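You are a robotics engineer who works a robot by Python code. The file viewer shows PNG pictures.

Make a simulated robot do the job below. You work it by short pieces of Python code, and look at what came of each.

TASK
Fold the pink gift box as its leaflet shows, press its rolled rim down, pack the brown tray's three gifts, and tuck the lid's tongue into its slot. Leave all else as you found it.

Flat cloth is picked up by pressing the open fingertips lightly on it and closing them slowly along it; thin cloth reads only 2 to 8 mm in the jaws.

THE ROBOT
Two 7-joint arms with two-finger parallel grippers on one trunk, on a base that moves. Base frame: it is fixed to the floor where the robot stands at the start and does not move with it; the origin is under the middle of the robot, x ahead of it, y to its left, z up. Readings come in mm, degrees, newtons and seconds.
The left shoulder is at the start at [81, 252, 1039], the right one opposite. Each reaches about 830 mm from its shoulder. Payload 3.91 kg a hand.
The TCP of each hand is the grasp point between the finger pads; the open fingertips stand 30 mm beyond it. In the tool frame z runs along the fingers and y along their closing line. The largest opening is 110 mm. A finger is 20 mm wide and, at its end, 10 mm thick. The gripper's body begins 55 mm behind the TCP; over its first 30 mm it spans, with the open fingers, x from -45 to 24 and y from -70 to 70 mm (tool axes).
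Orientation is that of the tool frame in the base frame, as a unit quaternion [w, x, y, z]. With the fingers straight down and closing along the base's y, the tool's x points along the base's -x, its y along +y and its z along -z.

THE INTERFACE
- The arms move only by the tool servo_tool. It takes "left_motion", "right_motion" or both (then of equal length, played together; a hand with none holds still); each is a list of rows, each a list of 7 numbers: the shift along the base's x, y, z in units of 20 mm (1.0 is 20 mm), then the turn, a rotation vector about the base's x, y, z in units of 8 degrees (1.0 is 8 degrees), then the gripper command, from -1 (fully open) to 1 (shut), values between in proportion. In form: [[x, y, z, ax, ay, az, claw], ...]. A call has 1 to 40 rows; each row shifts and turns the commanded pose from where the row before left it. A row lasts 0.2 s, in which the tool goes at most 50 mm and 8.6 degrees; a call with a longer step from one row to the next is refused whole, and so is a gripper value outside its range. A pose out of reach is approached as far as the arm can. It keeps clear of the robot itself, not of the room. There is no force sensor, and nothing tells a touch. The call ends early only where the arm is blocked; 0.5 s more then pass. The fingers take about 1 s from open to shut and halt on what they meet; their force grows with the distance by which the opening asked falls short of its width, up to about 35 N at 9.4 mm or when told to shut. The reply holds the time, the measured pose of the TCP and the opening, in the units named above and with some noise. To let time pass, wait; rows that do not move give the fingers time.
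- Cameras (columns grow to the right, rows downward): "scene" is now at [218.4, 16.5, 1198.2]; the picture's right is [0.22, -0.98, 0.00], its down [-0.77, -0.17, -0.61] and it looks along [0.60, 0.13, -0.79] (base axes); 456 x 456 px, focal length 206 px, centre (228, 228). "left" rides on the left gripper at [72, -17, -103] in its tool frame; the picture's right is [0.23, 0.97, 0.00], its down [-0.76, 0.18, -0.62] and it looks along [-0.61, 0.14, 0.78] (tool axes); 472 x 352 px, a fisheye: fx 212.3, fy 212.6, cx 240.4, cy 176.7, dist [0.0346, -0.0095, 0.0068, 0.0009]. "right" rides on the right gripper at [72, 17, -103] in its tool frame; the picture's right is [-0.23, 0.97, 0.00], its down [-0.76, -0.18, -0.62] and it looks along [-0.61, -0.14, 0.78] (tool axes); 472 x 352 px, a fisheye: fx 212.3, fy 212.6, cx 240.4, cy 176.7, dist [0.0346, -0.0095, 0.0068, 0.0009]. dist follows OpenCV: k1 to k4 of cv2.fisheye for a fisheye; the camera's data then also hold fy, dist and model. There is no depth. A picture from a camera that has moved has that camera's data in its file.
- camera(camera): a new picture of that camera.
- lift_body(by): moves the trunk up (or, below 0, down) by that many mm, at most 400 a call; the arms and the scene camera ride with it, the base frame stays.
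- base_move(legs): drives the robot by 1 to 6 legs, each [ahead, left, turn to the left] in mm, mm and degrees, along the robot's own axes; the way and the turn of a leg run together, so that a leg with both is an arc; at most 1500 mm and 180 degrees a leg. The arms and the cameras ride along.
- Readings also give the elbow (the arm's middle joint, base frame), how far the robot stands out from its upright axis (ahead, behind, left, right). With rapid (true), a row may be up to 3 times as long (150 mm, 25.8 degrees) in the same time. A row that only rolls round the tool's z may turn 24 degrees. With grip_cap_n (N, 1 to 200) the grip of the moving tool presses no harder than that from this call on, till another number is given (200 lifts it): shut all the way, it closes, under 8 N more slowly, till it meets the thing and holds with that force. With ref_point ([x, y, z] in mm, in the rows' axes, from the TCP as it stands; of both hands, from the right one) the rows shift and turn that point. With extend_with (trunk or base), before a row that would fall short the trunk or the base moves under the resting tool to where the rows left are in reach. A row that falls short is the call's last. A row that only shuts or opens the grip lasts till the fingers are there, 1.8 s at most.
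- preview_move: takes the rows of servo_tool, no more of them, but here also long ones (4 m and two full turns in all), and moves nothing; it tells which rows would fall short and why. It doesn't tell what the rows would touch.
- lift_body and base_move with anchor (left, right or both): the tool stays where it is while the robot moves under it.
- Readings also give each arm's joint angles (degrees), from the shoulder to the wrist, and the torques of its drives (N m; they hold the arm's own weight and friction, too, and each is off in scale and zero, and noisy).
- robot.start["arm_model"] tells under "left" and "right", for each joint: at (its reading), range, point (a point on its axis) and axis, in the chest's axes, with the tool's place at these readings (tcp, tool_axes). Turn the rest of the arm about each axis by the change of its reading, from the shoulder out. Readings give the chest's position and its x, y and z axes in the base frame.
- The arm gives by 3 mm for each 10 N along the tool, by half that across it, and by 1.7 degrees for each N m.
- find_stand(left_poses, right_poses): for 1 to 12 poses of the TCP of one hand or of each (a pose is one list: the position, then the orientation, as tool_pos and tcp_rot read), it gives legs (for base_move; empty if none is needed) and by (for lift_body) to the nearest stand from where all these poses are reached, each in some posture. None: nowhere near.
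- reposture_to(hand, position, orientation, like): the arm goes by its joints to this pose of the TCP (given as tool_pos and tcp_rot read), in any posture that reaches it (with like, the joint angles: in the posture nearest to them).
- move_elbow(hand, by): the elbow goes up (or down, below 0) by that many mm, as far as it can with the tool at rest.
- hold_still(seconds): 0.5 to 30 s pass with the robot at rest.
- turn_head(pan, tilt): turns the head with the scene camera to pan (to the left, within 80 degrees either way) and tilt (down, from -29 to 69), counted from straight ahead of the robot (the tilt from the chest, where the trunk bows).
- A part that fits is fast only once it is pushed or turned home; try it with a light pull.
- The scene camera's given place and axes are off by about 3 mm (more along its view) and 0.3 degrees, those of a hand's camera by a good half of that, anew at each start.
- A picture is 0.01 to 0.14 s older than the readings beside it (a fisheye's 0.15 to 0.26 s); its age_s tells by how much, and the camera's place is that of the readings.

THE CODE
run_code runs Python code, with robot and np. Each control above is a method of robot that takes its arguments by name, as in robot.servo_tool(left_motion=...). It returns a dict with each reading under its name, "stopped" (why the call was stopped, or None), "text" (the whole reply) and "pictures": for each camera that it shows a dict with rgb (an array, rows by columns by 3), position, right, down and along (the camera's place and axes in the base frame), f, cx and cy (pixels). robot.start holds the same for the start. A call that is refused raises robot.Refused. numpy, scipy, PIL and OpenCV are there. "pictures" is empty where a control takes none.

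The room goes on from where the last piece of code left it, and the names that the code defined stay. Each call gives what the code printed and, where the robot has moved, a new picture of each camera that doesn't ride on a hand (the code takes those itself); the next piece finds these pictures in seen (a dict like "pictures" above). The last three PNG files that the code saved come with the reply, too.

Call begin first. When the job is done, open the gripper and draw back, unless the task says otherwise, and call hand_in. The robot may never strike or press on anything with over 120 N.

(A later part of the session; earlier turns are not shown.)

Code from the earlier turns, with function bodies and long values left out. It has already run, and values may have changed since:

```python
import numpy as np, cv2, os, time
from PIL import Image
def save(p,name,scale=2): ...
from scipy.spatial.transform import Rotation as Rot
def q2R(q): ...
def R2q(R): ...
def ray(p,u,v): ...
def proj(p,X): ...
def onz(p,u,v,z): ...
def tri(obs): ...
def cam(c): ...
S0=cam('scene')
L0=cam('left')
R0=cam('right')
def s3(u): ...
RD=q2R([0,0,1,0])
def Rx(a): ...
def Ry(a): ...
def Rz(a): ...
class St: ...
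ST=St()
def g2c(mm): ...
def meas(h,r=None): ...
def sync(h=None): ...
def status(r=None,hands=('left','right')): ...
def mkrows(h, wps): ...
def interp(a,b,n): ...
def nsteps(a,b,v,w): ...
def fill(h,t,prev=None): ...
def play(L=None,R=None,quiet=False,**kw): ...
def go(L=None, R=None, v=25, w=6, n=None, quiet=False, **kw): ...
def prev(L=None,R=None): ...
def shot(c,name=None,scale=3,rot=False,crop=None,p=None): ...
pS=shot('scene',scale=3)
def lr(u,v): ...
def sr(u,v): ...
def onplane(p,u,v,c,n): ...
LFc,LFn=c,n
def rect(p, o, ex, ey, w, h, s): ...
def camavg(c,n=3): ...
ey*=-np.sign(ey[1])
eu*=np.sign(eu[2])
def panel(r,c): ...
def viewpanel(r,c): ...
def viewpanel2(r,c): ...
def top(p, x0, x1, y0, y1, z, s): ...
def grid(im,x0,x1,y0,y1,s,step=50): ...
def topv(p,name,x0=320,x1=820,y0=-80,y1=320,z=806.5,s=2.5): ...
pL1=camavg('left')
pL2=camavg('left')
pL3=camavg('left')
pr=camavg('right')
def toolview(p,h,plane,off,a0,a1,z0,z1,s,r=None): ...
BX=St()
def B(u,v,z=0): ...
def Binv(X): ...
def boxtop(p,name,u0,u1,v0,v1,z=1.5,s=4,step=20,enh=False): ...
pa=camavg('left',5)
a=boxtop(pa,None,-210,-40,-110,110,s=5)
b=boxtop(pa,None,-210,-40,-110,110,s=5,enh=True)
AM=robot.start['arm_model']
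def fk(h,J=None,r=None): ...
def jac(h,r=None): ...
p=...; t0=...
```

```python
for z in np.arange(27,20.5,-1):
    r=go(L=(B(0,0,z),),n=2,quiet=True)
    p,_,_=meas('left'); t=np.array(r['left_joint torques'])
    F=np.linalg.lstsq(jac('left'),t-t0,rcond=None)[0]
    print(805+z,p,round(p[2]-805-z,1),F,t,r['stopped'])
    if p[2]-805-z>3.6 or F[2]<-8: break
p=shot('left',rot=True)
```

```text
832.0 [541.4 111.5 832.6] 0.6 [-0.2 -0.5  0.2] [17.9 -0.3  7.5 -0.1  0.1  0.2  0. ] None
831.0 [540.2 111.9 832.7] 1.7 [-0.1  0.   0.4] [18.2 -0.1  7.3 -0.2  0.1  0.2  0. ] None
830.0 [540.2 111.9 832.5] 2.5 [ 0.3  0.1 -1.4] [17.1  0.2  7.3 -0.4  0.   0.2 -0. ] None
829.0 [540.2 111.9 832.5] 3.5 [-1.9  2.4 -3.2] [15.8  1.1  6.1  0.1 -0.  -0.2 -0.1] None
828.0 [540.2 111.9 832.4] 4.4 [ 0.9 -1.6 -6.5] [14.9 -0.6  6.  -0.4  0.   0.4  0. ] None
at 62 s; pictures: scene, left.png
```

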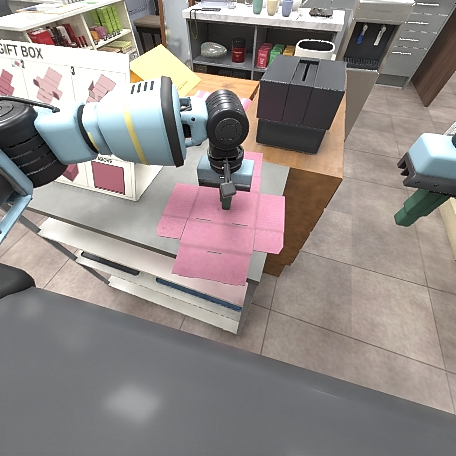

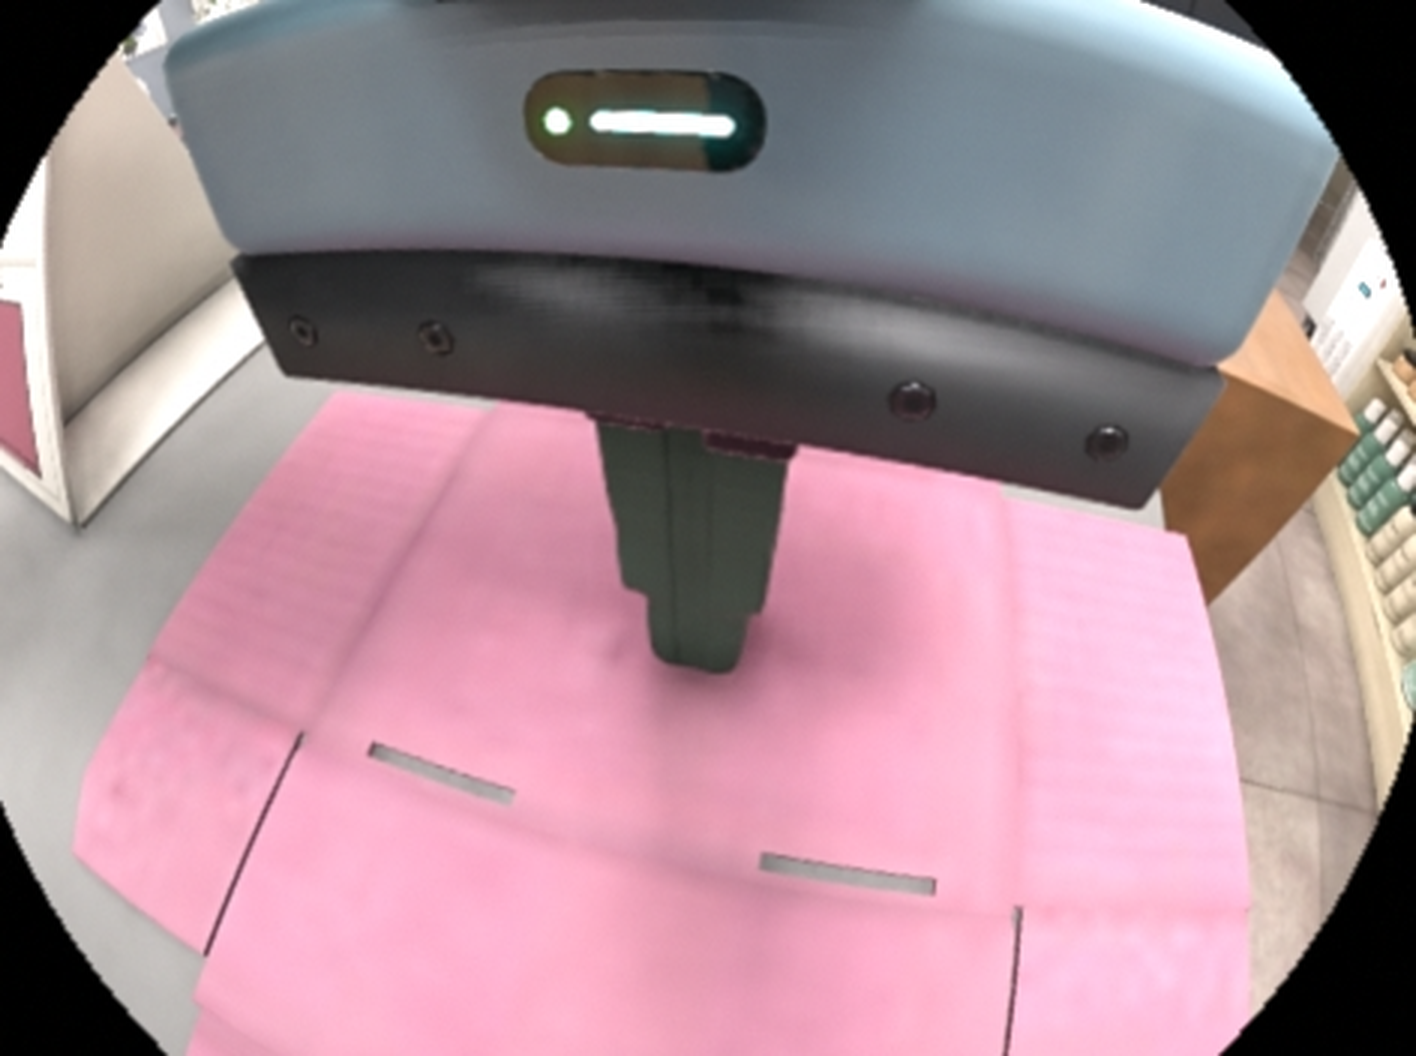

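```python
CAL=[('left',L0),('left',pL1),('left',pL2),('left',pL3),('left',pa),('left',p),('right',R0),('right',pr),('scene',S0),('scene',pS)]
def grab(h):
    ST.last=robot.hold_still(seconds=0.5); q=camavg(h); CAL.append((h,q)); return q
go(L=(B(0,0,80),None,110),quiet=True)
for pos,R_ in [(B(-30,30,110),Rz(-80)@Ry(-20)@RD),(B(-20,0,100),Rz(-45)@Ry(-30)@RD)]:
    go(L=(pos,R_,110),quiet=True); grab('left')
go(L=([400,360,1000],Rz(-30)@RD,110),quiet=True)
CAL.append(('scene',camavg('scene')))
for pos,R_ in [(B(-30,-60,110),Rz(80)@Ry(-20)@RD),(B(-60,0,100),Rz(30)@Ry(-20)@RD),(B(-110,0,60),Rz(5)@RD),(B(100,0,110),Rz(5)@Ry(-10)@RD),(B(0,0,60),Rz(5)@RD)]:
    go(R=(pos,R_,110),quiet=True); grab('right')
go(R=(B(0,0,36),None,0))
t0=np.array(ST.last['right_joint torques'])
for z in np.arange(30,20.5,-1):
    r=go(R=(B(0,0,z),),n=2,quiet=True)
    p_,_,_=meas('right'); t=np.array(r['right_joint torques'])
    F=np.linalg.lstsq(jac('right'),t-t0,rcond=None)[0]
    print(805+z,p_,round(p_[2]-805-z,1),F,r['stopped'])
    if p_[2]-805-z>3.6 or F[2]<-8: break
grab('right')
go(R=(B(0,0,60),None,0))
```

```text
right pos [490.7 104.8 832.1] err [-51.2  -6.9  -8.9] roterr [-0.2  2.1  0. ] open 0.2 J [116.  -6. -84.  73.  83. -95.  73.]
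clock 86.1 stopped None
835.0 [490.6 104.7 832. ] -3.0 [  1.    1.4 -10.2] None
right pos [490.2 105.  853.4] err [-51.7  -6.7 -11.6] roterr [-0.2  2.3  0. ] open 0.2 J [119.  -6. -83.  74.  86. -96.  74.]
clock 88.1 stopped None
at 88 s; pictures: scene
```

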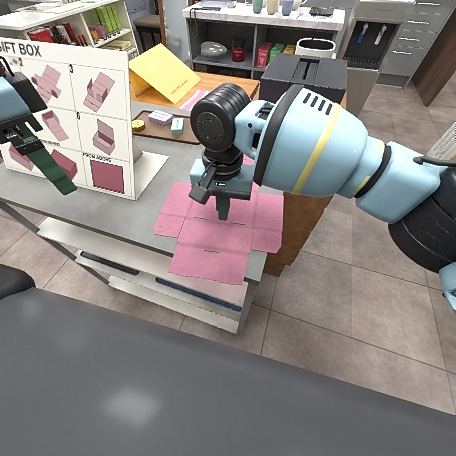

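```python
print(ST.last['text']); print([k for k in ST.last])
sync('right')
class Short(Exception): pass
def play(L=None,R=None,quiet=False,tol=8,**kw):
    n=max(len(L or []),len(R or []))
    if L: L=list(L)+[L[-1]]*(n-len(L))
    if R: R=list(R)+[R[-1]]*(n-len(R))
    for i in range(0,n,40):
        a={}
        if L: a['left_motion']=mkrows('left',L[i:i+40])
        if R: a['right_motion']=mkrows('right',R[i:i+40])
        r=robot.servo_tool(**a,**kw); ST.last=r; bad=bool(r['stopped'])
        head=r['text'].split('clock:')[0].strip(); tail=r['text'].split('head pan, tilt:')[-1].split('\n',1)[1:] 
        for h,W in(('left',L),('right',R)):
            if W:
                e=W[i:i+40][-1]; ST.cmd[h]=[np.array(e[0],float),e[1],e[2]]
                p_,R_,_=meas(h)
                if np.linalg.norm(p_-e[0])>tol or np.degrees(Rot.from_matrix(R_@e[1].T).magnitude())>3: bad=True
        if head or (tail and tail[0].strip()): print('TEXT:',head,tail)
        if bad or 'short' in head:
            print('BAD',r['stopped']); status()
            for h,W in(('left',L),('right',R)):
                if W: sync(h)
            raise Short()
    if not quiet: status(hands=[h for h,W in(('left',L),('right',R)) if W])
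    return r
prev(R=(B(100,0,110),Rz(5)@Ry(-10)@RD))
go(R=(B(-40,0,110),Rz(5)@RD,110))
q=camavg('right'); boxtop(q,'a',-210,120,-160,160,z=-2.5,s=3.5)
for h,q in CAL[-7:]: print(h,q['position'])
```

```text
clock: 88.1
left_tool_pos: [398.1, 360.3, 1002.0]
left_tcp_rot: [0.0, 0.259, 0.966, -0.001]
left_opening: 109.9
left_joint angles: [134.5, 73.4, -72.8, 121.0, 107.9, -111.7, 21.5]
left_joint torques: [10.14, -2.04, 6.11, -1.94, 0.06, 0.16, 0.0]
left_elbow: [202.0, 564.9, 1068.1]
right_tool_pos: [490.2, 105.0, 853.4]
right_tcp_rot: [-0.02, -0.044, 0.999, -0.001]
right_opening: 0.2
right_joint angles: [119.4, -5.7, -83.2, 73.5, 86.0, -96.3, 73.8]
right_joint torques: [17.99, 0.59, 5.75, 1.94, 0.17, -0.17, 0.0]
right_elbow: [407.6, -191.0, 1015.3]
right joints allow a turn about the tool's z of: [100.0, -240.0]
trunk travel left (down, up): [-300.0, 214.0]
robot x, y, heading: [1.1, -0.6, 0.2]
stands out: [543.0, 316.0, 634.0, 312.0]
chest position: [65.4, 0.7, 1047.7]
chest axes: [[0.8321, 0.0, -0.5546], [0.0, 1.0, 0.0], [0.5546, 0.0, 0.8321]]
head pan, tilt: [14.9, 55.0]
['stopped', 'text', 'clock', 'left_tool_pos', 'left_tcp_rot', 'left_opening', 'left_joint angles', 'left_joint torques', 'left_elbow', 'right_tool_pos', 'right_tcp_rot', 'right_opening', 'right_joint angles', 'right_joint torques', 'right_elbow', "right joints allow a turn about the tool's z of", 'trunk travel left (down, up)', 'robot x, y, heading', 'stands out', 'chest position', 'chest axes', 'head pan, tilt', 'pictures']
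right hand would fall short: row 1 (row 1: the arm would meet the robot's body; short by 62.0 mm and 5.0 degrees; no clear posture reaches the last pose from here; it does with the base 100.0 mm ahead and 0.0 to the left; it does with the tool turned by [23.0, -19.0, 4.0] degrees about the base axes; with extend_with the robot looks for a place from which the rows are in reach)
right pos [502.1 107.4 915. ] err [ 0.  -0.7  0. ] roterr [-0.1 -0.   0. ] open 109.1 J [ 126.   -7.  -80.   70.   89. -100.   72.]
clock 89.1 stopped None
scene [ 215.    18.5 1194.2]
right [483.1 -50.4 986.9]
right [385.1  68.6 978. ]
right [359.  111.  968.2]
right [502.9 122.6 996.8]
right [421.5 116.3 960.1]
right [420.6 116.3 936.8]
at 89 s; pictures: scene, a.png
```

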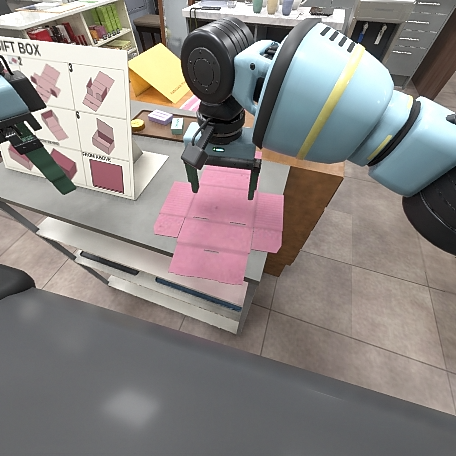

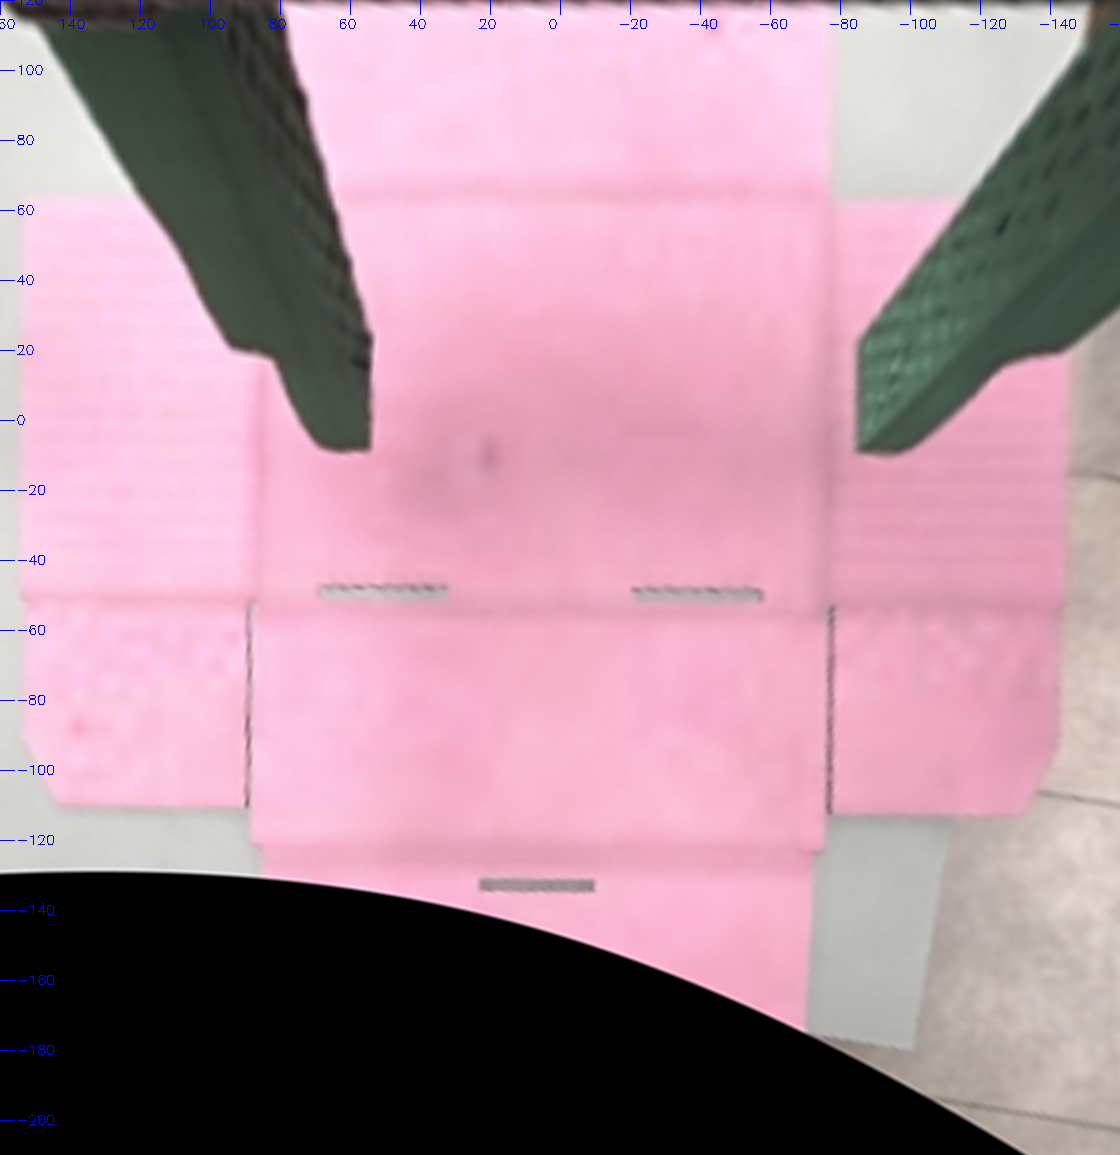

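```python
from scipy.optimize import least_squares
from scipy.ndimage import map_coordinates, gaussian_filter1d
CAL.append(('right',q))
def pink(rgb):
    a=rgb.astype(np.float32); return ((a[...,0]+a[...,2])/2-a[...,1])/(a.mean(-1)+20)
def corr(p,x):
    C=np.array([p['right'],p['down'],p['along']],float).T
    U,_,Vt=np.linalg.svd(C); C=U@Vt
    q=dict(p); q['position']=np.array(p['position'])+C@x[:3]
    C2=C@Rot.from_rotvec(np.radians(x[3:6])).as_matrix(); q['right'],q['down'],q['along']=C2.T
    return q
# edges: (param name, axis, sign, from, to)   axis 0: u=const, axis 1: v=const
D0=dict(sv=148.,su=58.,eu=-117.,iu=-197.,lu=233.,lv=77.,bv=80.,fv=81.,s1=-53.5,s0=-58.,t1=-135.,t0=-139.,sa=26.,sb=62.,ta=16.)
ED=[]
for s in(1,-1):
    ED+=[('sv',1,s,s,-85,50),('su',0,1,1,s*90,s*140),('eu',0,1,-1,s*90,s*130),('lv',1,s,s,130,225),('bv',1,s,s,66,115),('lu',0,1,1,s*20,s*70)]
ED+=[('iu',0,1,-1,-20,20)]
names=list(D0)
def collect(p,o,yaw,D,rng=9):
    im=pink(p['rgb']); g=p['rgb'].astype(np.float32).mean(-1); out=[]
    for k,(nm,ax,sg,outw,a,b) in enumerate(ED):
        for t in np.linspace(a,b,8):
            d=np.arange(-rng,rng+.01,0.25); c=sg*D[nm]+outw*d
            L=np.zeros((len(d),3)); L[:,ax]=c; L[:,1-ax]=t
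            uv=proj(p,o+L@Rz(yaw).T)
            if uv.min()<3 or (uv[:,0]>im.shape[1]-4).any() or (uv[:,1]>im.shape[0]-4).any(): continue
            f=map_coordinates(im,uv.T[::-1],order=1); gg=map_coordinates(g,uv.T[::-1],order=1)
            hi=f[:8].mean(); lo=f[-8:].mean()
            if hi<0.1 or lo>0.03 or gg.min()<115 or hi-lo<0.09: continue
            i=np.argmax(f<(hi+lo)/2)
            if i<1: continue
            w=((hi+lo)/2-f[i-1])/(f[i]-f[i-1]); out.append((k,uv[i-1]*(1-w)+uv[i]*w))
    return out
def slots(p,o,yaw):
    out=[]; Rb=Rz(yaw)
    for k,(u,v,hw) in enumerate([(-56,44,28),(-56,-44,28),(-137,0,26)]):
        O=o+Rb@np.array([u-12,v-hw,0]); im=rect(p,O,Rb[:,1],Rb[:,0],2*hw,24,4)
        f=pink(im); 
        if im.astype(float).mean(-1).min()<70: continue
        bg=np.median(f); w=np.clip(bg-f-0.35*(bg-f.min()),0,None)
        if bg<0.1 or bg-f.min()<0.05: continue
        J,I=np.indices(w.shape); i=(w*I).sum()/w.sum(); j=(w*J).sum()/w.sum()
        out.append((k,proj(p,O+Rb[:,1]*i/4+Rb[:,0]*j/4)))
    return out
# fingertip constraints: centre of tip's near edge as seen (tool coordinates on plane x=10)
def fingerpix(h,q,r_tool):
    pass
X={'left':np.zeros(6),'right':np.zeros(6),'scene':np.zeros(6)}
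o=np.array([543.,112,802.5]); yaw=5.2; D=dict(D0); o2=o.copy(); yaw2=yaw
late=lambda i: i>=len(CAL)-2
def nomcam(h):
    s=1 if h=='left' else -1
    C=np.array([L0['right'],L0['down'],L0['along']]) if h=='left' else np.array([R0['right'],R0['down'],R0['along']])
    Rt=q2R(robot.start[h+'_tcp_rot']); b=L0 if h=='left' else R0
    q=dict(b); q['position']=Rt.T@(b['position']-robot.start[h+'_tool_pos']); q['right'],q['down'],q['along']=C@Rt
    return q
NC={h:nomcam(h) for h in('left','right')}
print(NC['left']['position'],NC['right']['position'])
FP={'left':[(proj(NC['left'],[10,-1.9,31.3]),[10,0,30]),(proj(NC['left'],[10,-1.3,2.2]),[10,0,0])],'right':[(proj(NC['right'],[10,-2.4,28.5]),[10,0,30]),(proj(NC['right'],[10,-2.6,-0.6]),[10,0,0])]}
for it in range(3):
    obs=[]
    for i,(h,p_) in enumerate(CAL):
        pc=corr(p_,X[h]); oo,yy=(o2,yaw2) if late(i) else (o,yaw)
        obs.append((collect(pc,oo,yy,D),slots(pc,oo,yy) if h!='scene' else []))
    def unpack(x):
        return {'left':x[0:6],'right':x[6:12],'scene':x[12:18]},np.array([x[18],x[19],x[20]]),x[21],np.array([x[22],x[23],x[20]]),x[24],dict(D,**dict(zip(['sv','su','eu','iu','lu','lv','bv'],x[25:32]))),x[32:35]
    def res(x,per=False):
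        Xc,o,yaw,o2,yaw2,Dd,sl=unpack(x); out=[];pp=[]
        for i,(h,p_) in enumerate(CAL):
            pc=corr(p_,Xc[h]); oo,yy=(o2,yaw2) if late(i) else (o,yaw); r_=[]
            w=0.4 if h=='scene' else 1
            for k,uv in obs[i][0]:
                L=Rz(-yy)@(onz(pc,*uv,oo[2])-oo); nm,ax,sg=ED[k][:3]; r_.append(w*(L[ax]-sg*Dd[nm]))
            for k,uv in obs[i][1]:
                L=Rz(-yy)@(onz(pc,*uv,oo[2])-oo); T=[(-56,sl[0]),(-56,-sl[0]),(sl[1],0)][k]; r_+=list(3*(L[:2]-T))
            out+=r_; pp.append((h,len(r_),round(float(np.std(r_)),2) if r_ else None))
        for h in('left','right'):
            for uv,T in FP[h]: out+=list(2*(proj(corr(NC[h],Xc[h]),T)-uv))
            out+=list(Xc[h][:3]/2)+list(Xc[h][3:]/0.2)
        out+=list(Xc['scene'][:3]/4)+list(Xc['scene'][3:]/0.3)+[(x[20]-802.5)*1.0,x[34]]
        return pp if per else np.array(out)
    x0=np.r_[X['left'],X['right'],X['scene'],o,yaw,o2[:2],yaw2,[D[k] for k in['sv','su','eu','iu','lu','lv','bv']],44,-137,0]
    s=least_squares(res,x0,loss='soft_l1',f_scale=1.0,max_nfev=12)
    X,o,yaw,o2,yaw2,D,sl=unpack(s.x)
print({k:np.round(v,2).tolist() for k,v in X.items()}); print(o,yaw,o2,yaw2,{k:round(float(v),1) for k,v in D.items()},sl); print(res(s.x,True))
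```

```text
[  72.8  -17.2 -104.2] [  70.9   18.1 -103.8]
{'left': [1.4, 1.38, 2.28, 0.11, 0.23, 0.2], 'right': [2.5, 0.09, 0.46, 0.35, 0.08, -0.16], 'scene': [-0.1, -0.09, -2.39, -0.2, -0.01, -0.1]}
[546.8 115.4 801.6] 5.040092193666814 [547.3 120.5 801.6] 4.8152310089431465 {'sv': 149.8, 'su': 56.9, 'eu': -118.7, 'iu': -200.4, 'lu': 233.8, 'lv': 78.0, 'bv': 81.7, 'fv': 81.0, 's1': -53.5, 's0': -58.0, 't1': -135.0, 't0': -139.0, 'sa': 26.0, 'sb': 62.0, 'ta': 16.0} [  44.2 -139.3    0. ]
[('left', 46, 0.73), ('left', 31, 13.5), ('left', 62, 0.37), ('left', 35, 0.55), ('left', 14, 2.77), ('left', 26, 0.57), ('right', 34, 0.62), ('right', 56, 1.27), ('scene', 69, 0.2), ('scene', 66, 0.19), ('left', 55, 1.11), ('left', 61, 0.68), ('scene', 66, 0.19), ('right', 52, 0.82), ('right', 58, 0.97), ('right', 30, 1.4), ('right', 54, 0.68), ('right', 30, 0.69), ('right', 28, 0.47), ('right', 28, 0.47)]
at 89 s; pictures: none, as the robot has not moved
```

```python
XC={k:np.array(v) for k,v in X.items()}
def cam(c): return corr(robot.camera(camera=c)['pictures'][c],XC[c])
TZ=800.7
BX.o=np.array([547.3,120.5,TZ]); BX.yaw=4.85
go(L=([360,260,1000],Rz(-30)@RD,110),R=([400,-150,980],Rz(30)@RD,110))
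r=robot.base_move(legs=[[0,110,0]]); ST.last=r; print(r['text']); sync()
ST.last=robot.turn_head(pan=0,tilt=52); sync()
p=camavg('scene'); topv(p,'a',x0=300,x1=1000,y0=-150,y1=650,z=TZ+1,s=1.6)
```

```text
left pos [ 357.9  260.3 1001.4] err [-2.1  0.3  1.4] roterr [ 0.  0. -0.] open 109.9 J [ 135.   62.  -71.  132.  114. -107.   45.]
right pos [ 400.5 -151.1  981.2] err [ 0.5 -1.1  1.2] roterr [ 0.3 -0.1  0. ] open 109.8 J [ 134.   41.  -77.  123.  108. -101.   55.]
clock 91.9 stopped None
clock: 93.6
left_tool_pos: [357.0, 369.1, 1001.4]
left_tcp_rot: [-0.001, 0.259, 0.966, 0.0]
left_opening: 109.9
left_joint angles: [134.6, 62.1, -70.8, 132.1, 114.4, -107.3, 44.7]
left_joint torques: [11.26, -1.36, 5.52, -3.08, 0.12, 0.0, 0.07]
left_elbow: [256.2, 641.2, 1088.5]
right_tool_pos: [400.3, -42.5, 980.0]
right_tcp_rot: [0.001, -0.258, 0.966, 0.002]
right_opening: 109.8
right_joint angles: [134.0, 40.7, -77.5, 122.9, 107.7, -101.4, 55.1]
right_joint torques: [13.6, 1.2, 5.37, -0.29, 0.13, 0.03, 0.0]
right_elbow: [347.0, -340.1, 1099.8]
trunk travel left (down, up): [-305.0, 210.0]
robot x, y, heading: [1.1, 107.5, -0.1]
stands out: [449.0, 315.0, 601.0, 517.0]
chest position: [63.1, 108.7, 1055.3]
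chest axes: [[0.8352, 0.0003, -0.55], [0.0001, 1.0, 0.0008], [0.55, -0.0007, 0.8352]]
head pan, tilt: [14.9, 55.0]
at 95 s; pictures: scene, a.png
```

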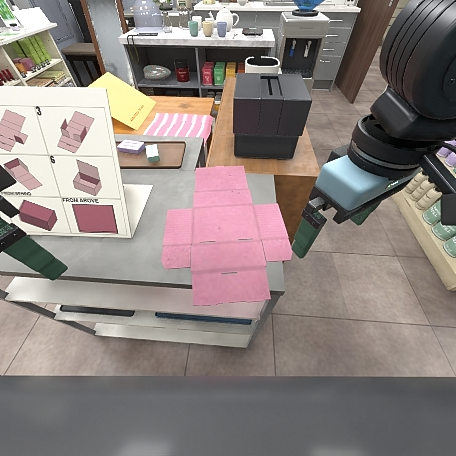

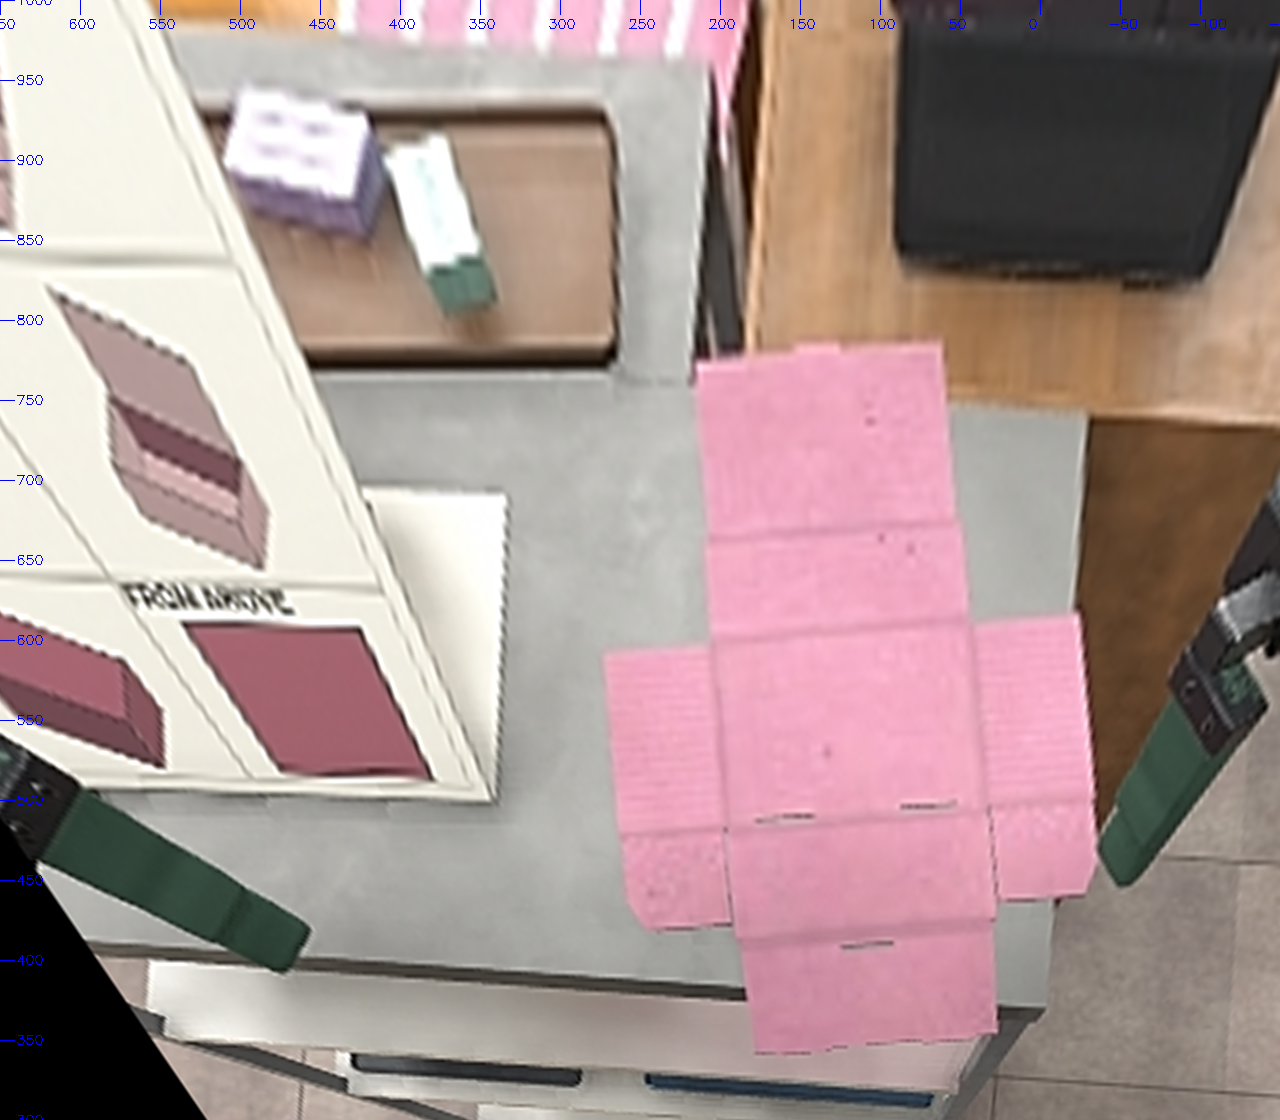

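```python
HZ=0.9  # mid-surface height
ANG=dict(eL=0,eR=0,sL=0,sR=0,f=0,r1=0,r2=0,b=0,l=0)
def panels(A=None):
    A=dict(ANG,**(A or {})); out={}; fr={}
    out['base']=np.array([[-61,-82,HZ],[58,-82,HZ],[58,82,HZ],[-61,82,HZ]],float)
    for s,n in((1,'L'),(-1,'R')):
        Rs=Rx(s*A['s'+n]); h=np.array([0,s*82,HZ])
        out['s'+n]=h+np.array([[-59,0,0],[57,0,0],[57,s*67.8,0],[-59,s*67.8,0]])@Rs.T
        Re=Rs@Ry(A['e'+n]); he=h+np.array([-59,0,0])
        out['e'+n]=he+np.array([[0,s*1.5,0],[0,s*67.8,0],[-40,s*67.8,0],[-59.7,s*58,0],[-59.7,s*1.5,0]])@Re.T
    h=np.array([-61,0,HZ]); R_=Ry(A['f']); out['f']=h+np.array([[0,82,0],[-67.3,82,0],[-67.3,-82,0],[0,-82,0]])@R_.T
    h=h+R_@[-67.3,0,0]; R_=R_@Ry(A['r1']); out['r1']=h+np.array([[0,78.5,0],[-5.1,78.5,0],[-5.1,-78.5,0],[0,-78.5,0]])@R_.T
    h=h+R_@[-5.1,0,0]; R_=R_@Ry(A['r2']); out['r2']=h+np.array([[0,78.5,0],[-67,75.5,0],[-67,-75.5,0],[0,-78.5,0]])@R_.T
    out['slot']=h+np.array([[-4,16,0],[-8,16,0],[-8,-16,0],[-4,-16,0]])@R_.T
    h=np.array([58,0,HZ]); R_=Ry(-A['b']); out['b']=h+np.array([[0,81.7,0],[64.5,81.7,0],[64.5,-81.7,0],[0,-81.7,0]])@R_.T
    h=h+R_@[64.5,0,0]; R_=R_@Ry(-A['l']); out['l']=h+np.array([[0,78,0],[111.3,78,0],[111.3,14,0],[115.8,12,0],[115.8,-12,0],[111.3,-14,0],[111.3,-78,0],[0,-78,0]])@R_.T
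    for s,n in((1,'L'),(-1,'R')): out['slot'+n]=np.array([[-58.2,s*26,HZ],[-53.8,s*26,HZ],[-53.8,s*62.5,HZ],[-58.2,s*62.5,HZ]])
    return out
def W(L): return BX.o+np.asarray(L,float)@Rz(BX.yaw).T
def virt(p,target,f=700,size=(900,900),up=(0,0,1)):
    # pinhole view from the camera's place, aimed at target
    o=np.array(p['position']); a=np.array(target,float)-o; a/=np.linalg.norm(a)
    r=np.cross(a,up); r/=np.linalg.norm(r); d=np.cross(a,r)
    w,h=size; I,J=np.meshgrid(np.arange(w),np.arange(h))
    Xw=o+100*(a+((I-w/2)/f)[...,None]*r+((J-h/2)/f)[...,None]*d)
    uv=proj(p,Xw).astype(np.float32)
    return dict(rgb=cv2.remap(p['rgb'],uv[...,0],uv[...,1],cv2.INTER_CUBIC),position=o,right=r,down=d,along=a,f=f,cx=w/2,cy=h/2)
def draw(p,A=None,only=None,col=(0,0,255)):
    im=np.ascontiguousarray(p['rgb']).copy()
    for k,P_ in panels(A).items():
        if only and k not in only: continue
        Pw=W(P_)
        if (((Pw-p['position'])@p['along'])<5).any(): continue
        uv=proj(p,Pw); cv2.polylines(im,[np.round(uv*16).astype(np.int32)],True,col,1,cv2.LINE_AA,4)
    return im
VV={}
def look(c,target=None,f=None,A=None,over=True,name=None,size=(900,800),n=2,up=None,both=False):
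    p=camavg(c,n); target=B(0,0,20) if target is None else target
    dist=np.linalg.norm(target-p['position']); f=f or 2.4*dist
    a=(target-p['position'])/dist
    if up is None: up=(0,0,1) if abs(a[2])<0.9 else (-p['down'] if c=='scene' else p['down'])
    v=virt(p,target,f,size,up); VV[name or c]=v; VV[(name or c)+'_raw']=p
    im=draw(v,A) if over else v['rgb']
    if both: im=np.hstack([v['rgb'],im])
    Image.fromarray(im).save((name or c)+'.png'); return v
def HR(yaw,tilt,roll=0): return Rz(BX.yaw+yaw)@Ry(-tilt)@RD@Rz(roll)
def tcp(tip,R_): return np.array(tip,float)-R_[:,2]*30
def tipcorners(R_,g=0):
    return np.array([[x,y,0] for x in(-10,10) for y in(-g/2-9,g/2+9)])@R_.T
def presspose(u,v,R_,depth,g=0,z=1.8):
    low=tipcorners(R_,g)[:,2].min()
    return tcp(B(u,v,z-low-depth),R_)
RhL=HR(-90,25); ph=presspose(15,-105,RhL,0)
prev(L=[(ph+[0,0,80],RhL),(ph,RhL)])
Re=HR(90,75)
prev(R=[(tcp(B(-97,-200,40),Re),Re),(tcp(B(-97,-200,-25),Re),Re),(tcp(B(-97,-130,-25),Re),Re),(tcp(B(-40,-130,50),Re),Re)])
v=look('scene',f=1100)
```

```text
every row is in reach
every row is in reach
at 95 s; pictures: scene, scene.png
```

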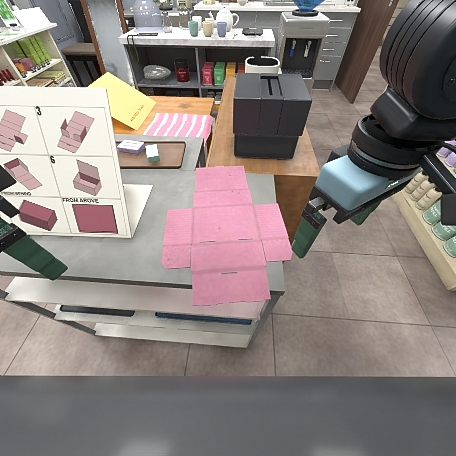

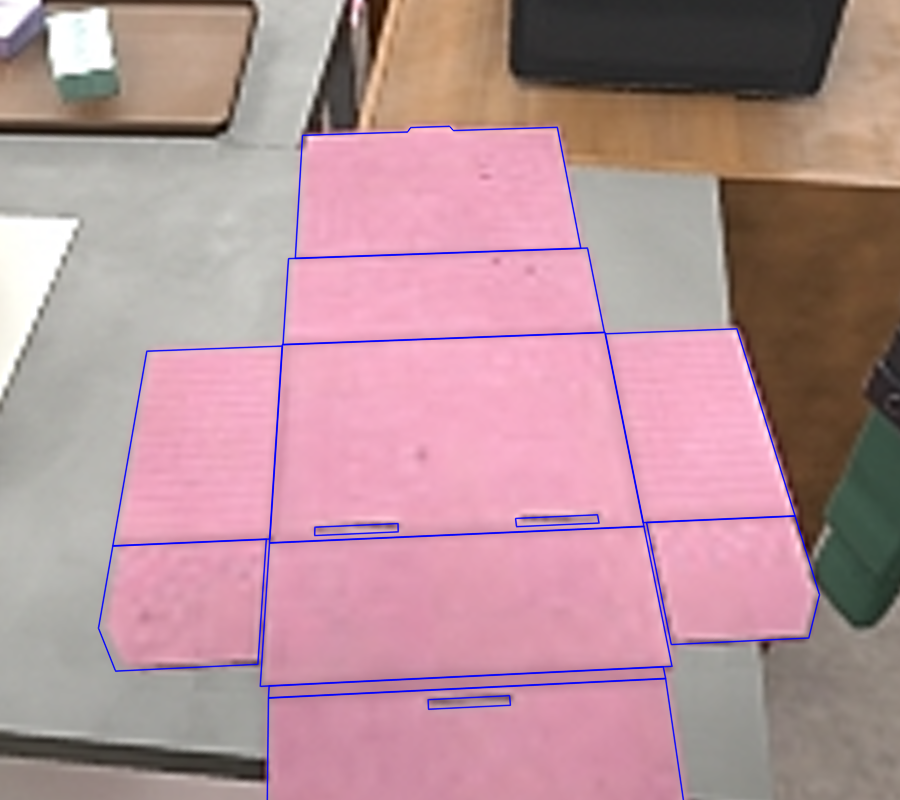

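```python
def boxpts(x0,x1,y0,y1,z0,z1,st=6):
    g=[np.linspace(a,b,max(2,int(np.ceil((b-a)/st))+1)) for a,b in((x0,x1),(y0,y1),(z0,z1))]
    G=np.stack(np.meshgrid(*g,indexing='ij'),-1).reshape(-1,3)
    m=np.zeros(len(G),bool)
    for i in range(3): m|=(G[:,i]==g[i][0])|(G[:,i]==g[i][-1])
    return G[m]
def handparts(h,g):
    s=-1 if h=='left' else 1; P={}
    P['tip']=np.vstack([boxpts(-10,10,g/2,g/2+10,0,30,2.5),boxpts(-10,10,-g/2-10,-g/2,0,30,2.5)])
    P['fing']=np.vstack([boxpts(-10,10,g/2,g/2+14,-43,0,3),boxpts(-10,10,-g/2-14,-g/2,-43,0,3),boxpts(-14,14,g/2,g/2+17,-55,-43,3),boxpts(-14,14,-g/2-17,-g/2,-55,-43,3)])
    P['body']=np.vstack([boxpts(-25,25,-68,68,-108,-55),boxpts(-45,-25,-35,35,-92,-55)])
    P['cam']=np.vstack([boxpts(66,106,s*17-20,s*17+20,-140,-97),boxpts(30,70,s*10-12,s*10+12,-140,-112)])
    a=np.linspace(0,2*np.pi,24,endpoint=False)
    P['wrist']=np.array([[r*np.cos(t),r*np.sin(t),z] for t in a for z,r in((-110,38),(-125,40),(-140,42),(-160,58),(-190,62),(-220,55),(-238,25))])
    return P
def sdbox(Xp,c,R_,hs):
    q=np.abs((Xp-c)@R_)-hs; return np.linalg.norm(np.maximum(q,0),axis=1)+np.minimum(q.max(1),0)
TC=np.array([371.,-3,0]); RT=Rz(-4.0)
_R=np.array([ey,eu,LFn]).T
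ENV={'table':(TC+RT@[186,450,0]+[0,0,TZ-14],RT,np.array([186,450,14.])),
 'leg':(TC+RT@[22,22,0]+[0,0,400],RT,np.array([22,22,390.])),
 'leaf':(np.array([499.,341,TZ])-ey*212+eu*153-LFn*3,_R,np.array([214,155,5.])),
 'leafback':(np.array([600.,552,TZ+3]),Rz(-2.3),np.array([100,216,4.])),
 'cab':(np.array([1040.,-20,400]),RT,np.array([298,200,400.])),
 'table2':(np.array([870.,560,TZ-14]),RT,np.array([110,350,14.])),
 'machine':(np.array([950.,-20,900]),RT,np.array([135,125,110.]))}
def envclear(Xp):
    d={k:sdbox(Xp,*v).min() for k,v in ENV.items()}; k=min(d,key=d.get); return round(float(d[k]),1),k
def polydist(Xp,P_):
    # distance from points to a planar polygon (convex hull ok)
    c=P_.mean(0); U,S,Vt=np.linalg.svd(P_-c); n=Vt[2]; q=(Xp-c)@Vt[:2].T; pp=(P_-c)@Vt[:2].T; dz=(Xp-c)@n
    ins=np.zeros(len(q),bool); dm=np.full(len(q),1e9)
    for a,b in zip(pp,np.roll(pp,-1,0)):
        e=b-a; t=np.clip((q-a)@e/(e@e),0,1); dm=np.minimum(dm,np.linalg.norm(q-a-t[:,None]*e,axis=1))
        cond=((a[1]>q[:,1])!=(b[1]>q[:,1]))&(q[:,0]<e[0]*(q[:,1]-a[1])/(e[1] if abs(e[1])>1e-9 else 1e-9)+a[0]); ins^=cond
    return np.hypot(np.where(ins,0,dm),dz)
def check(h,P_,R_,g=0,A=None,other=None,show=True):
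    parts={k:P_+v@R_.T for k,v in handparts(h,g).items()}; pan={k:W(v) for k,v in panels(A).items() if not k.startswith('slot')}
    out={}
    for k,Xp in parts.items():
        d={n:polydist(Xp,Pn).min()-0.9 for n,Pn in pan.items()}; s=sorted(d,key=d.get)[:2]
        out[k]=(envclear(Xp),[(n,round(float(d[n]),1)) for n in s if d[n]<30])
    if other is not None:
        from scipy.spatial import cKDTree
        ho='right' if h=='left' else 'left'
        Xo=np.vstack([other[0]+v@other[1].T for v in handparts(ho,other[2]).values()])
        out['other']=round(float(cKDTree(Xo).query(np.vstack(list(parts.values())))[0].min()),1)
    if show: print(' | '.join(f"{k}:{v[0][1]} {v[0][0]} {v[1]}" if k!='other' else f"other {v}" for k,v in out.items()))
    return out
def armclear(h):
    pts,axs,tc,Rt=fk(h); a=pts[4]; w=pts[5]; d=(a-w)/np.linalg.norm(a-w)
    C=np.array([w+d*t for t in(0,90,130,170,220,280)]); rad=np.array([60,82,80,65,55,65])
    ds={k:(sdbox(C,*v)-rad).min() for k,v in ENV.items()}; k=min(ds,key=ds.get); return h,k,round(float(ds[k]))
check('left',ph,RhL); check('right',tcp(B(-97,-130,-18),Re),Re,other=(ph,RhL,0))
go(L=(ph+[0,0,70],RhL,0),R=(tcp(B(-97,-220,60),Re),Re,0))
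go(L=(ph+[0,0,8],RhL,0),R=(tcp(B(-97,-200,-22),Re),Re,0),v=15)
print(armclear('left'),armclear('right'))
look('right',B(-90,-130,0),f=420);look('left',B(-60,-110,0),f=420)
```

```text
tip:table 1.8 [('sR', 0.0), ('base', 12.1)] | fing:table 29.0 [('sR', 27.2), ('base', 27.2)] | body:table 72.5 [] | cam:table 76.3 [] | wrist:table 116.8 []
tip:table 3.8 [('eR', 2.4), ('sR', 27.3)] | fing:table 31.8 [('eR', 5.9), ('sR', 24.0)] | body:table 77.0 [] | cam:table 147.0 [] | wrist:table 136.2 [] | other 94.8
left pos [568.8  30.7 904.3] err [-1.3  0.9  0.4] roterr [-0.   0.3 -0.3] open 0.2 J [118.   7. -76.  75.  90. -78. -19.]
right pos [ 472.4 -137.3  868.4] err [ 0.7 -1.5 -0.1] roterr [ 0.1  0.1 -0.1] open 0.0 J [ 82.  67. -59.  99. 150. -66. -89.]
clock 98.8 stopped None
left pos [567.9  30.5 843.3] err [-2.2  0.7  1.4] roterr [ 0.1  0.1 -0.1] open 0.2 J [113.   8. -78.  75.  86. -74. -20.]
right pos [ 469.6 -116.3  785. ] err [-0.4 -0.4 -1.5] roterr [-0.1  0.2 -0.1] open 0.0 J [ 76.  62. -62.  94. 147. -63. -97.]
clock 100.6 stopped None
('left', 'leaf', 58) ('right', 'cab', 206)
at 101 s; pictures: scene, right.png, left.png
```

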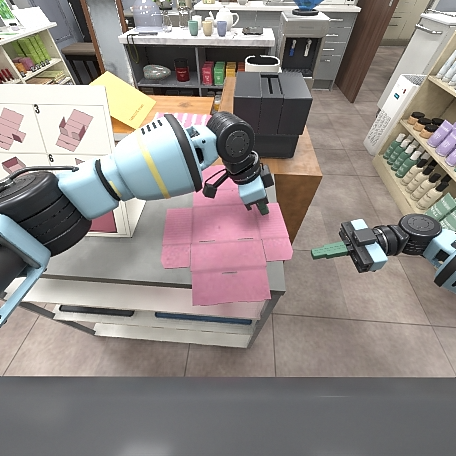

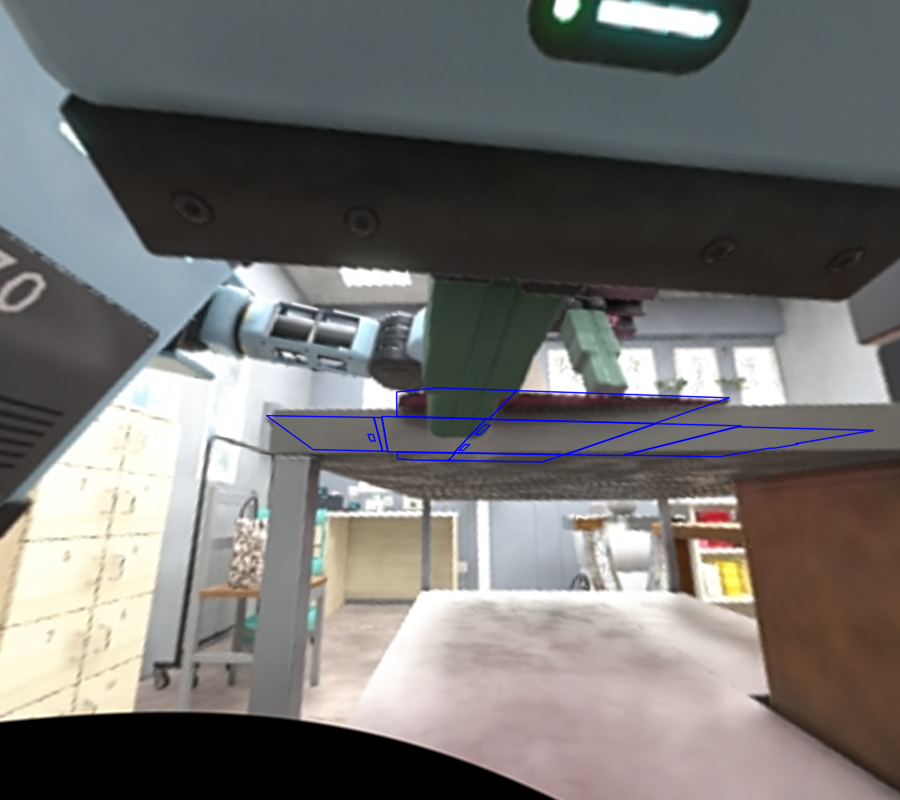

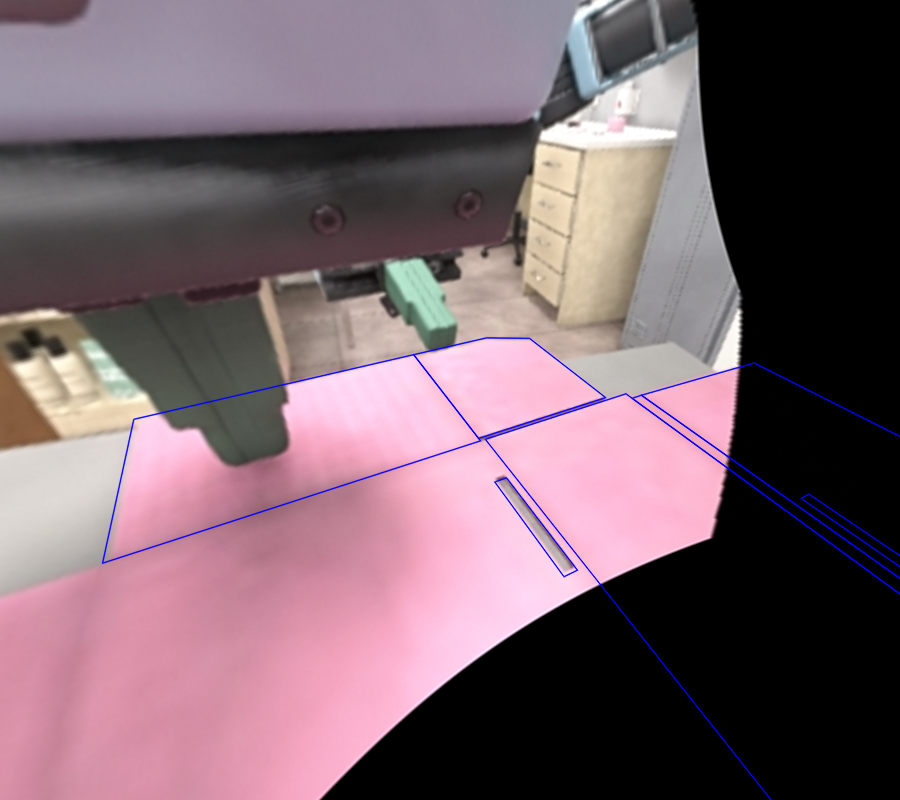

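```python
def fingerpts(R_,g=0):
    P=handparts('left',g); return (np.vstack([P['tip'],P['fing']])-[0,0,30])@(Rz(-BX.yaw)@R_).T   # about the tip, box axes
def pushpos(hinge,d,n,ax,r,lat,R_,latlim,rmax,g=0,gap=0):
    # tip centre such that fingers touch the panel from behind; all in box axes. ax: hinge axis, lat: place along it
    hinge,d,n,ax=[np.array(a,float) for a in(hinge,d,n,ax)]
    F=fingerpts(R_,g); la=F@ax+lat; ra=F@d+r
    m=(la>=latlim[0])&(la<=latlim[1])&(ra<=rmax)&(ra>=0)
    s=(F[m]@n).max()+0.9+gap
    return hinge+ax*lat+d*r-n*s
def cs(t): return np.cos(np.radians(t)),np.sin(np.radians(t))
def earpos(s,th,R_,lat,r=40):
    c,sn=cs(th)
    return pushpos([-59,0,HZ],[-c,0,sn],[sn,0,c],[0,1,0],r,lat,R_,sorted([s*83.5,s*149.8]),59.7)
go(L=(ph-[0,0,4.5],),v=4)
go(R=(tcp(B(-99,-131,-22),Re),Re),v=12)
path=[(tcp(B(*earpos(-1,t,Re,-131)),Re),Re,0) for t in np.arange(0,51,5)]
go(R=path,v=6)
look('scene',B(-60,-100,10),f=1500,A=dict(eR=50));look('left',B(-60,-110,0),f=420,A=dict(eR=50))
```

```text
left pos [568.9  28.6 832.9] err [-1.2 -1.2  3.5] roterr [-0.2  0.2 -0.2] open 0.2 J [112.   7. -78.  75.  85. -73. -21.]
clock 101.5 stopped None
right pos [460.8 -47.3 786.1] err [-1.4 -0.  -0.4] roterr [-0.   0.1 -0.2] open 0.0 J [ 78.  57. -65. 101. 142. -53. -91.]
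clock 103.3 stopped None
right pos [461.4 -48.  826.8] err [-1.2 -0.8 -1.6] roterr [-0.   0.1  0. ] open 0.0 J [ 80.  59. -63. 105. 142. -53. -85.]
clock 106.4 stopped None
at 106 s; pictures: scene, scene.png, left.png
```

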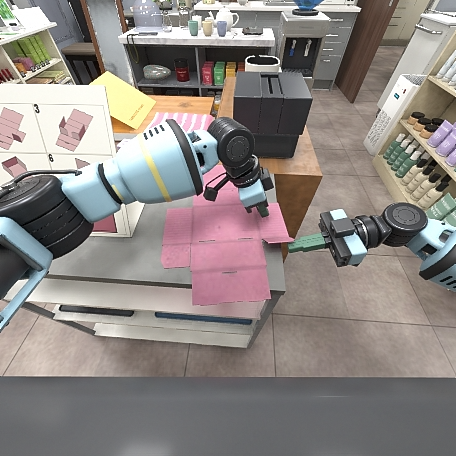

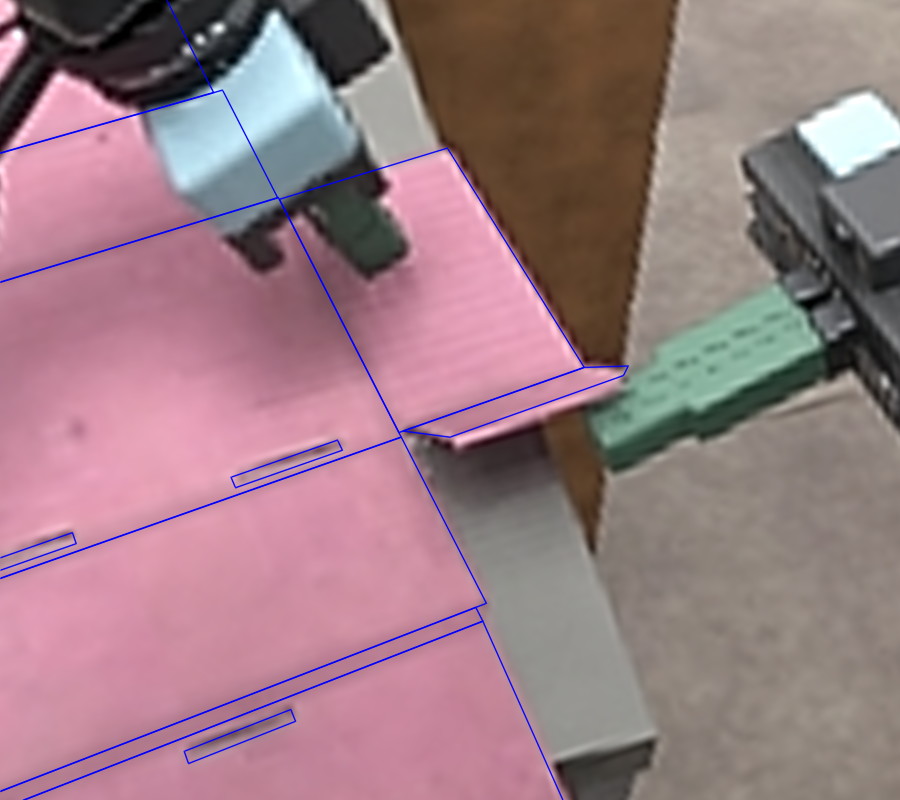

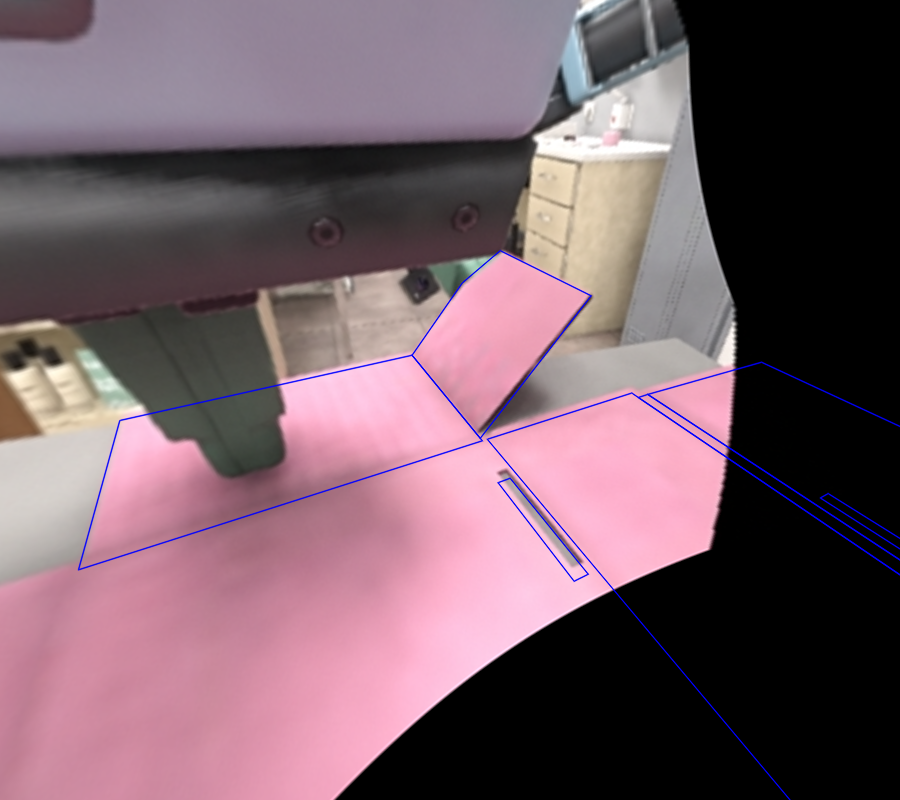

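```python
def earpath(s,a,b,R_,lat,r=40,st=5):
    return [(tcp(B(*earpos(s,t,R_,lat,r)),R_),R_,0) for t in np.linspace(a,b,int(abs(b-a)/st)+1)]
go(R=earpath(-1,55,100,Re,-128,42),v=6)
v1=look('left',B(-60,-110,20),f=420,A=dict(eR=100),name='a')
go(R=earpath(-1,95,55,Re,-128,42),v=6)
ST.last=robot.hold_still(seconds=1)
look('scene',B(-60,-100,10),f=1500,A=dict(eR=80));look('left',B(-60,-110,20),f=420,A=dict(eR=80))
```

```text
right pos [496.8 -42.5 851.2] err [-0.1 -1.2 -1.7] roterr [-0.   0.1 -0.2] open 0.0 J [ 87.  55. -64.  99. 142. -56. -82.]
clock 108.8 stopped None
right pos [463.8 -44.7 832.5] err [ 1.  -0.5 -0.7] roterr [-0.   0.1  0. ] open 0.0 J [ 81.  59. -63. 105. 142. -53. -84.]
clock 111.1 stopped None
at 112 s; pictures: scene, a.png, scene.png, left.png
```

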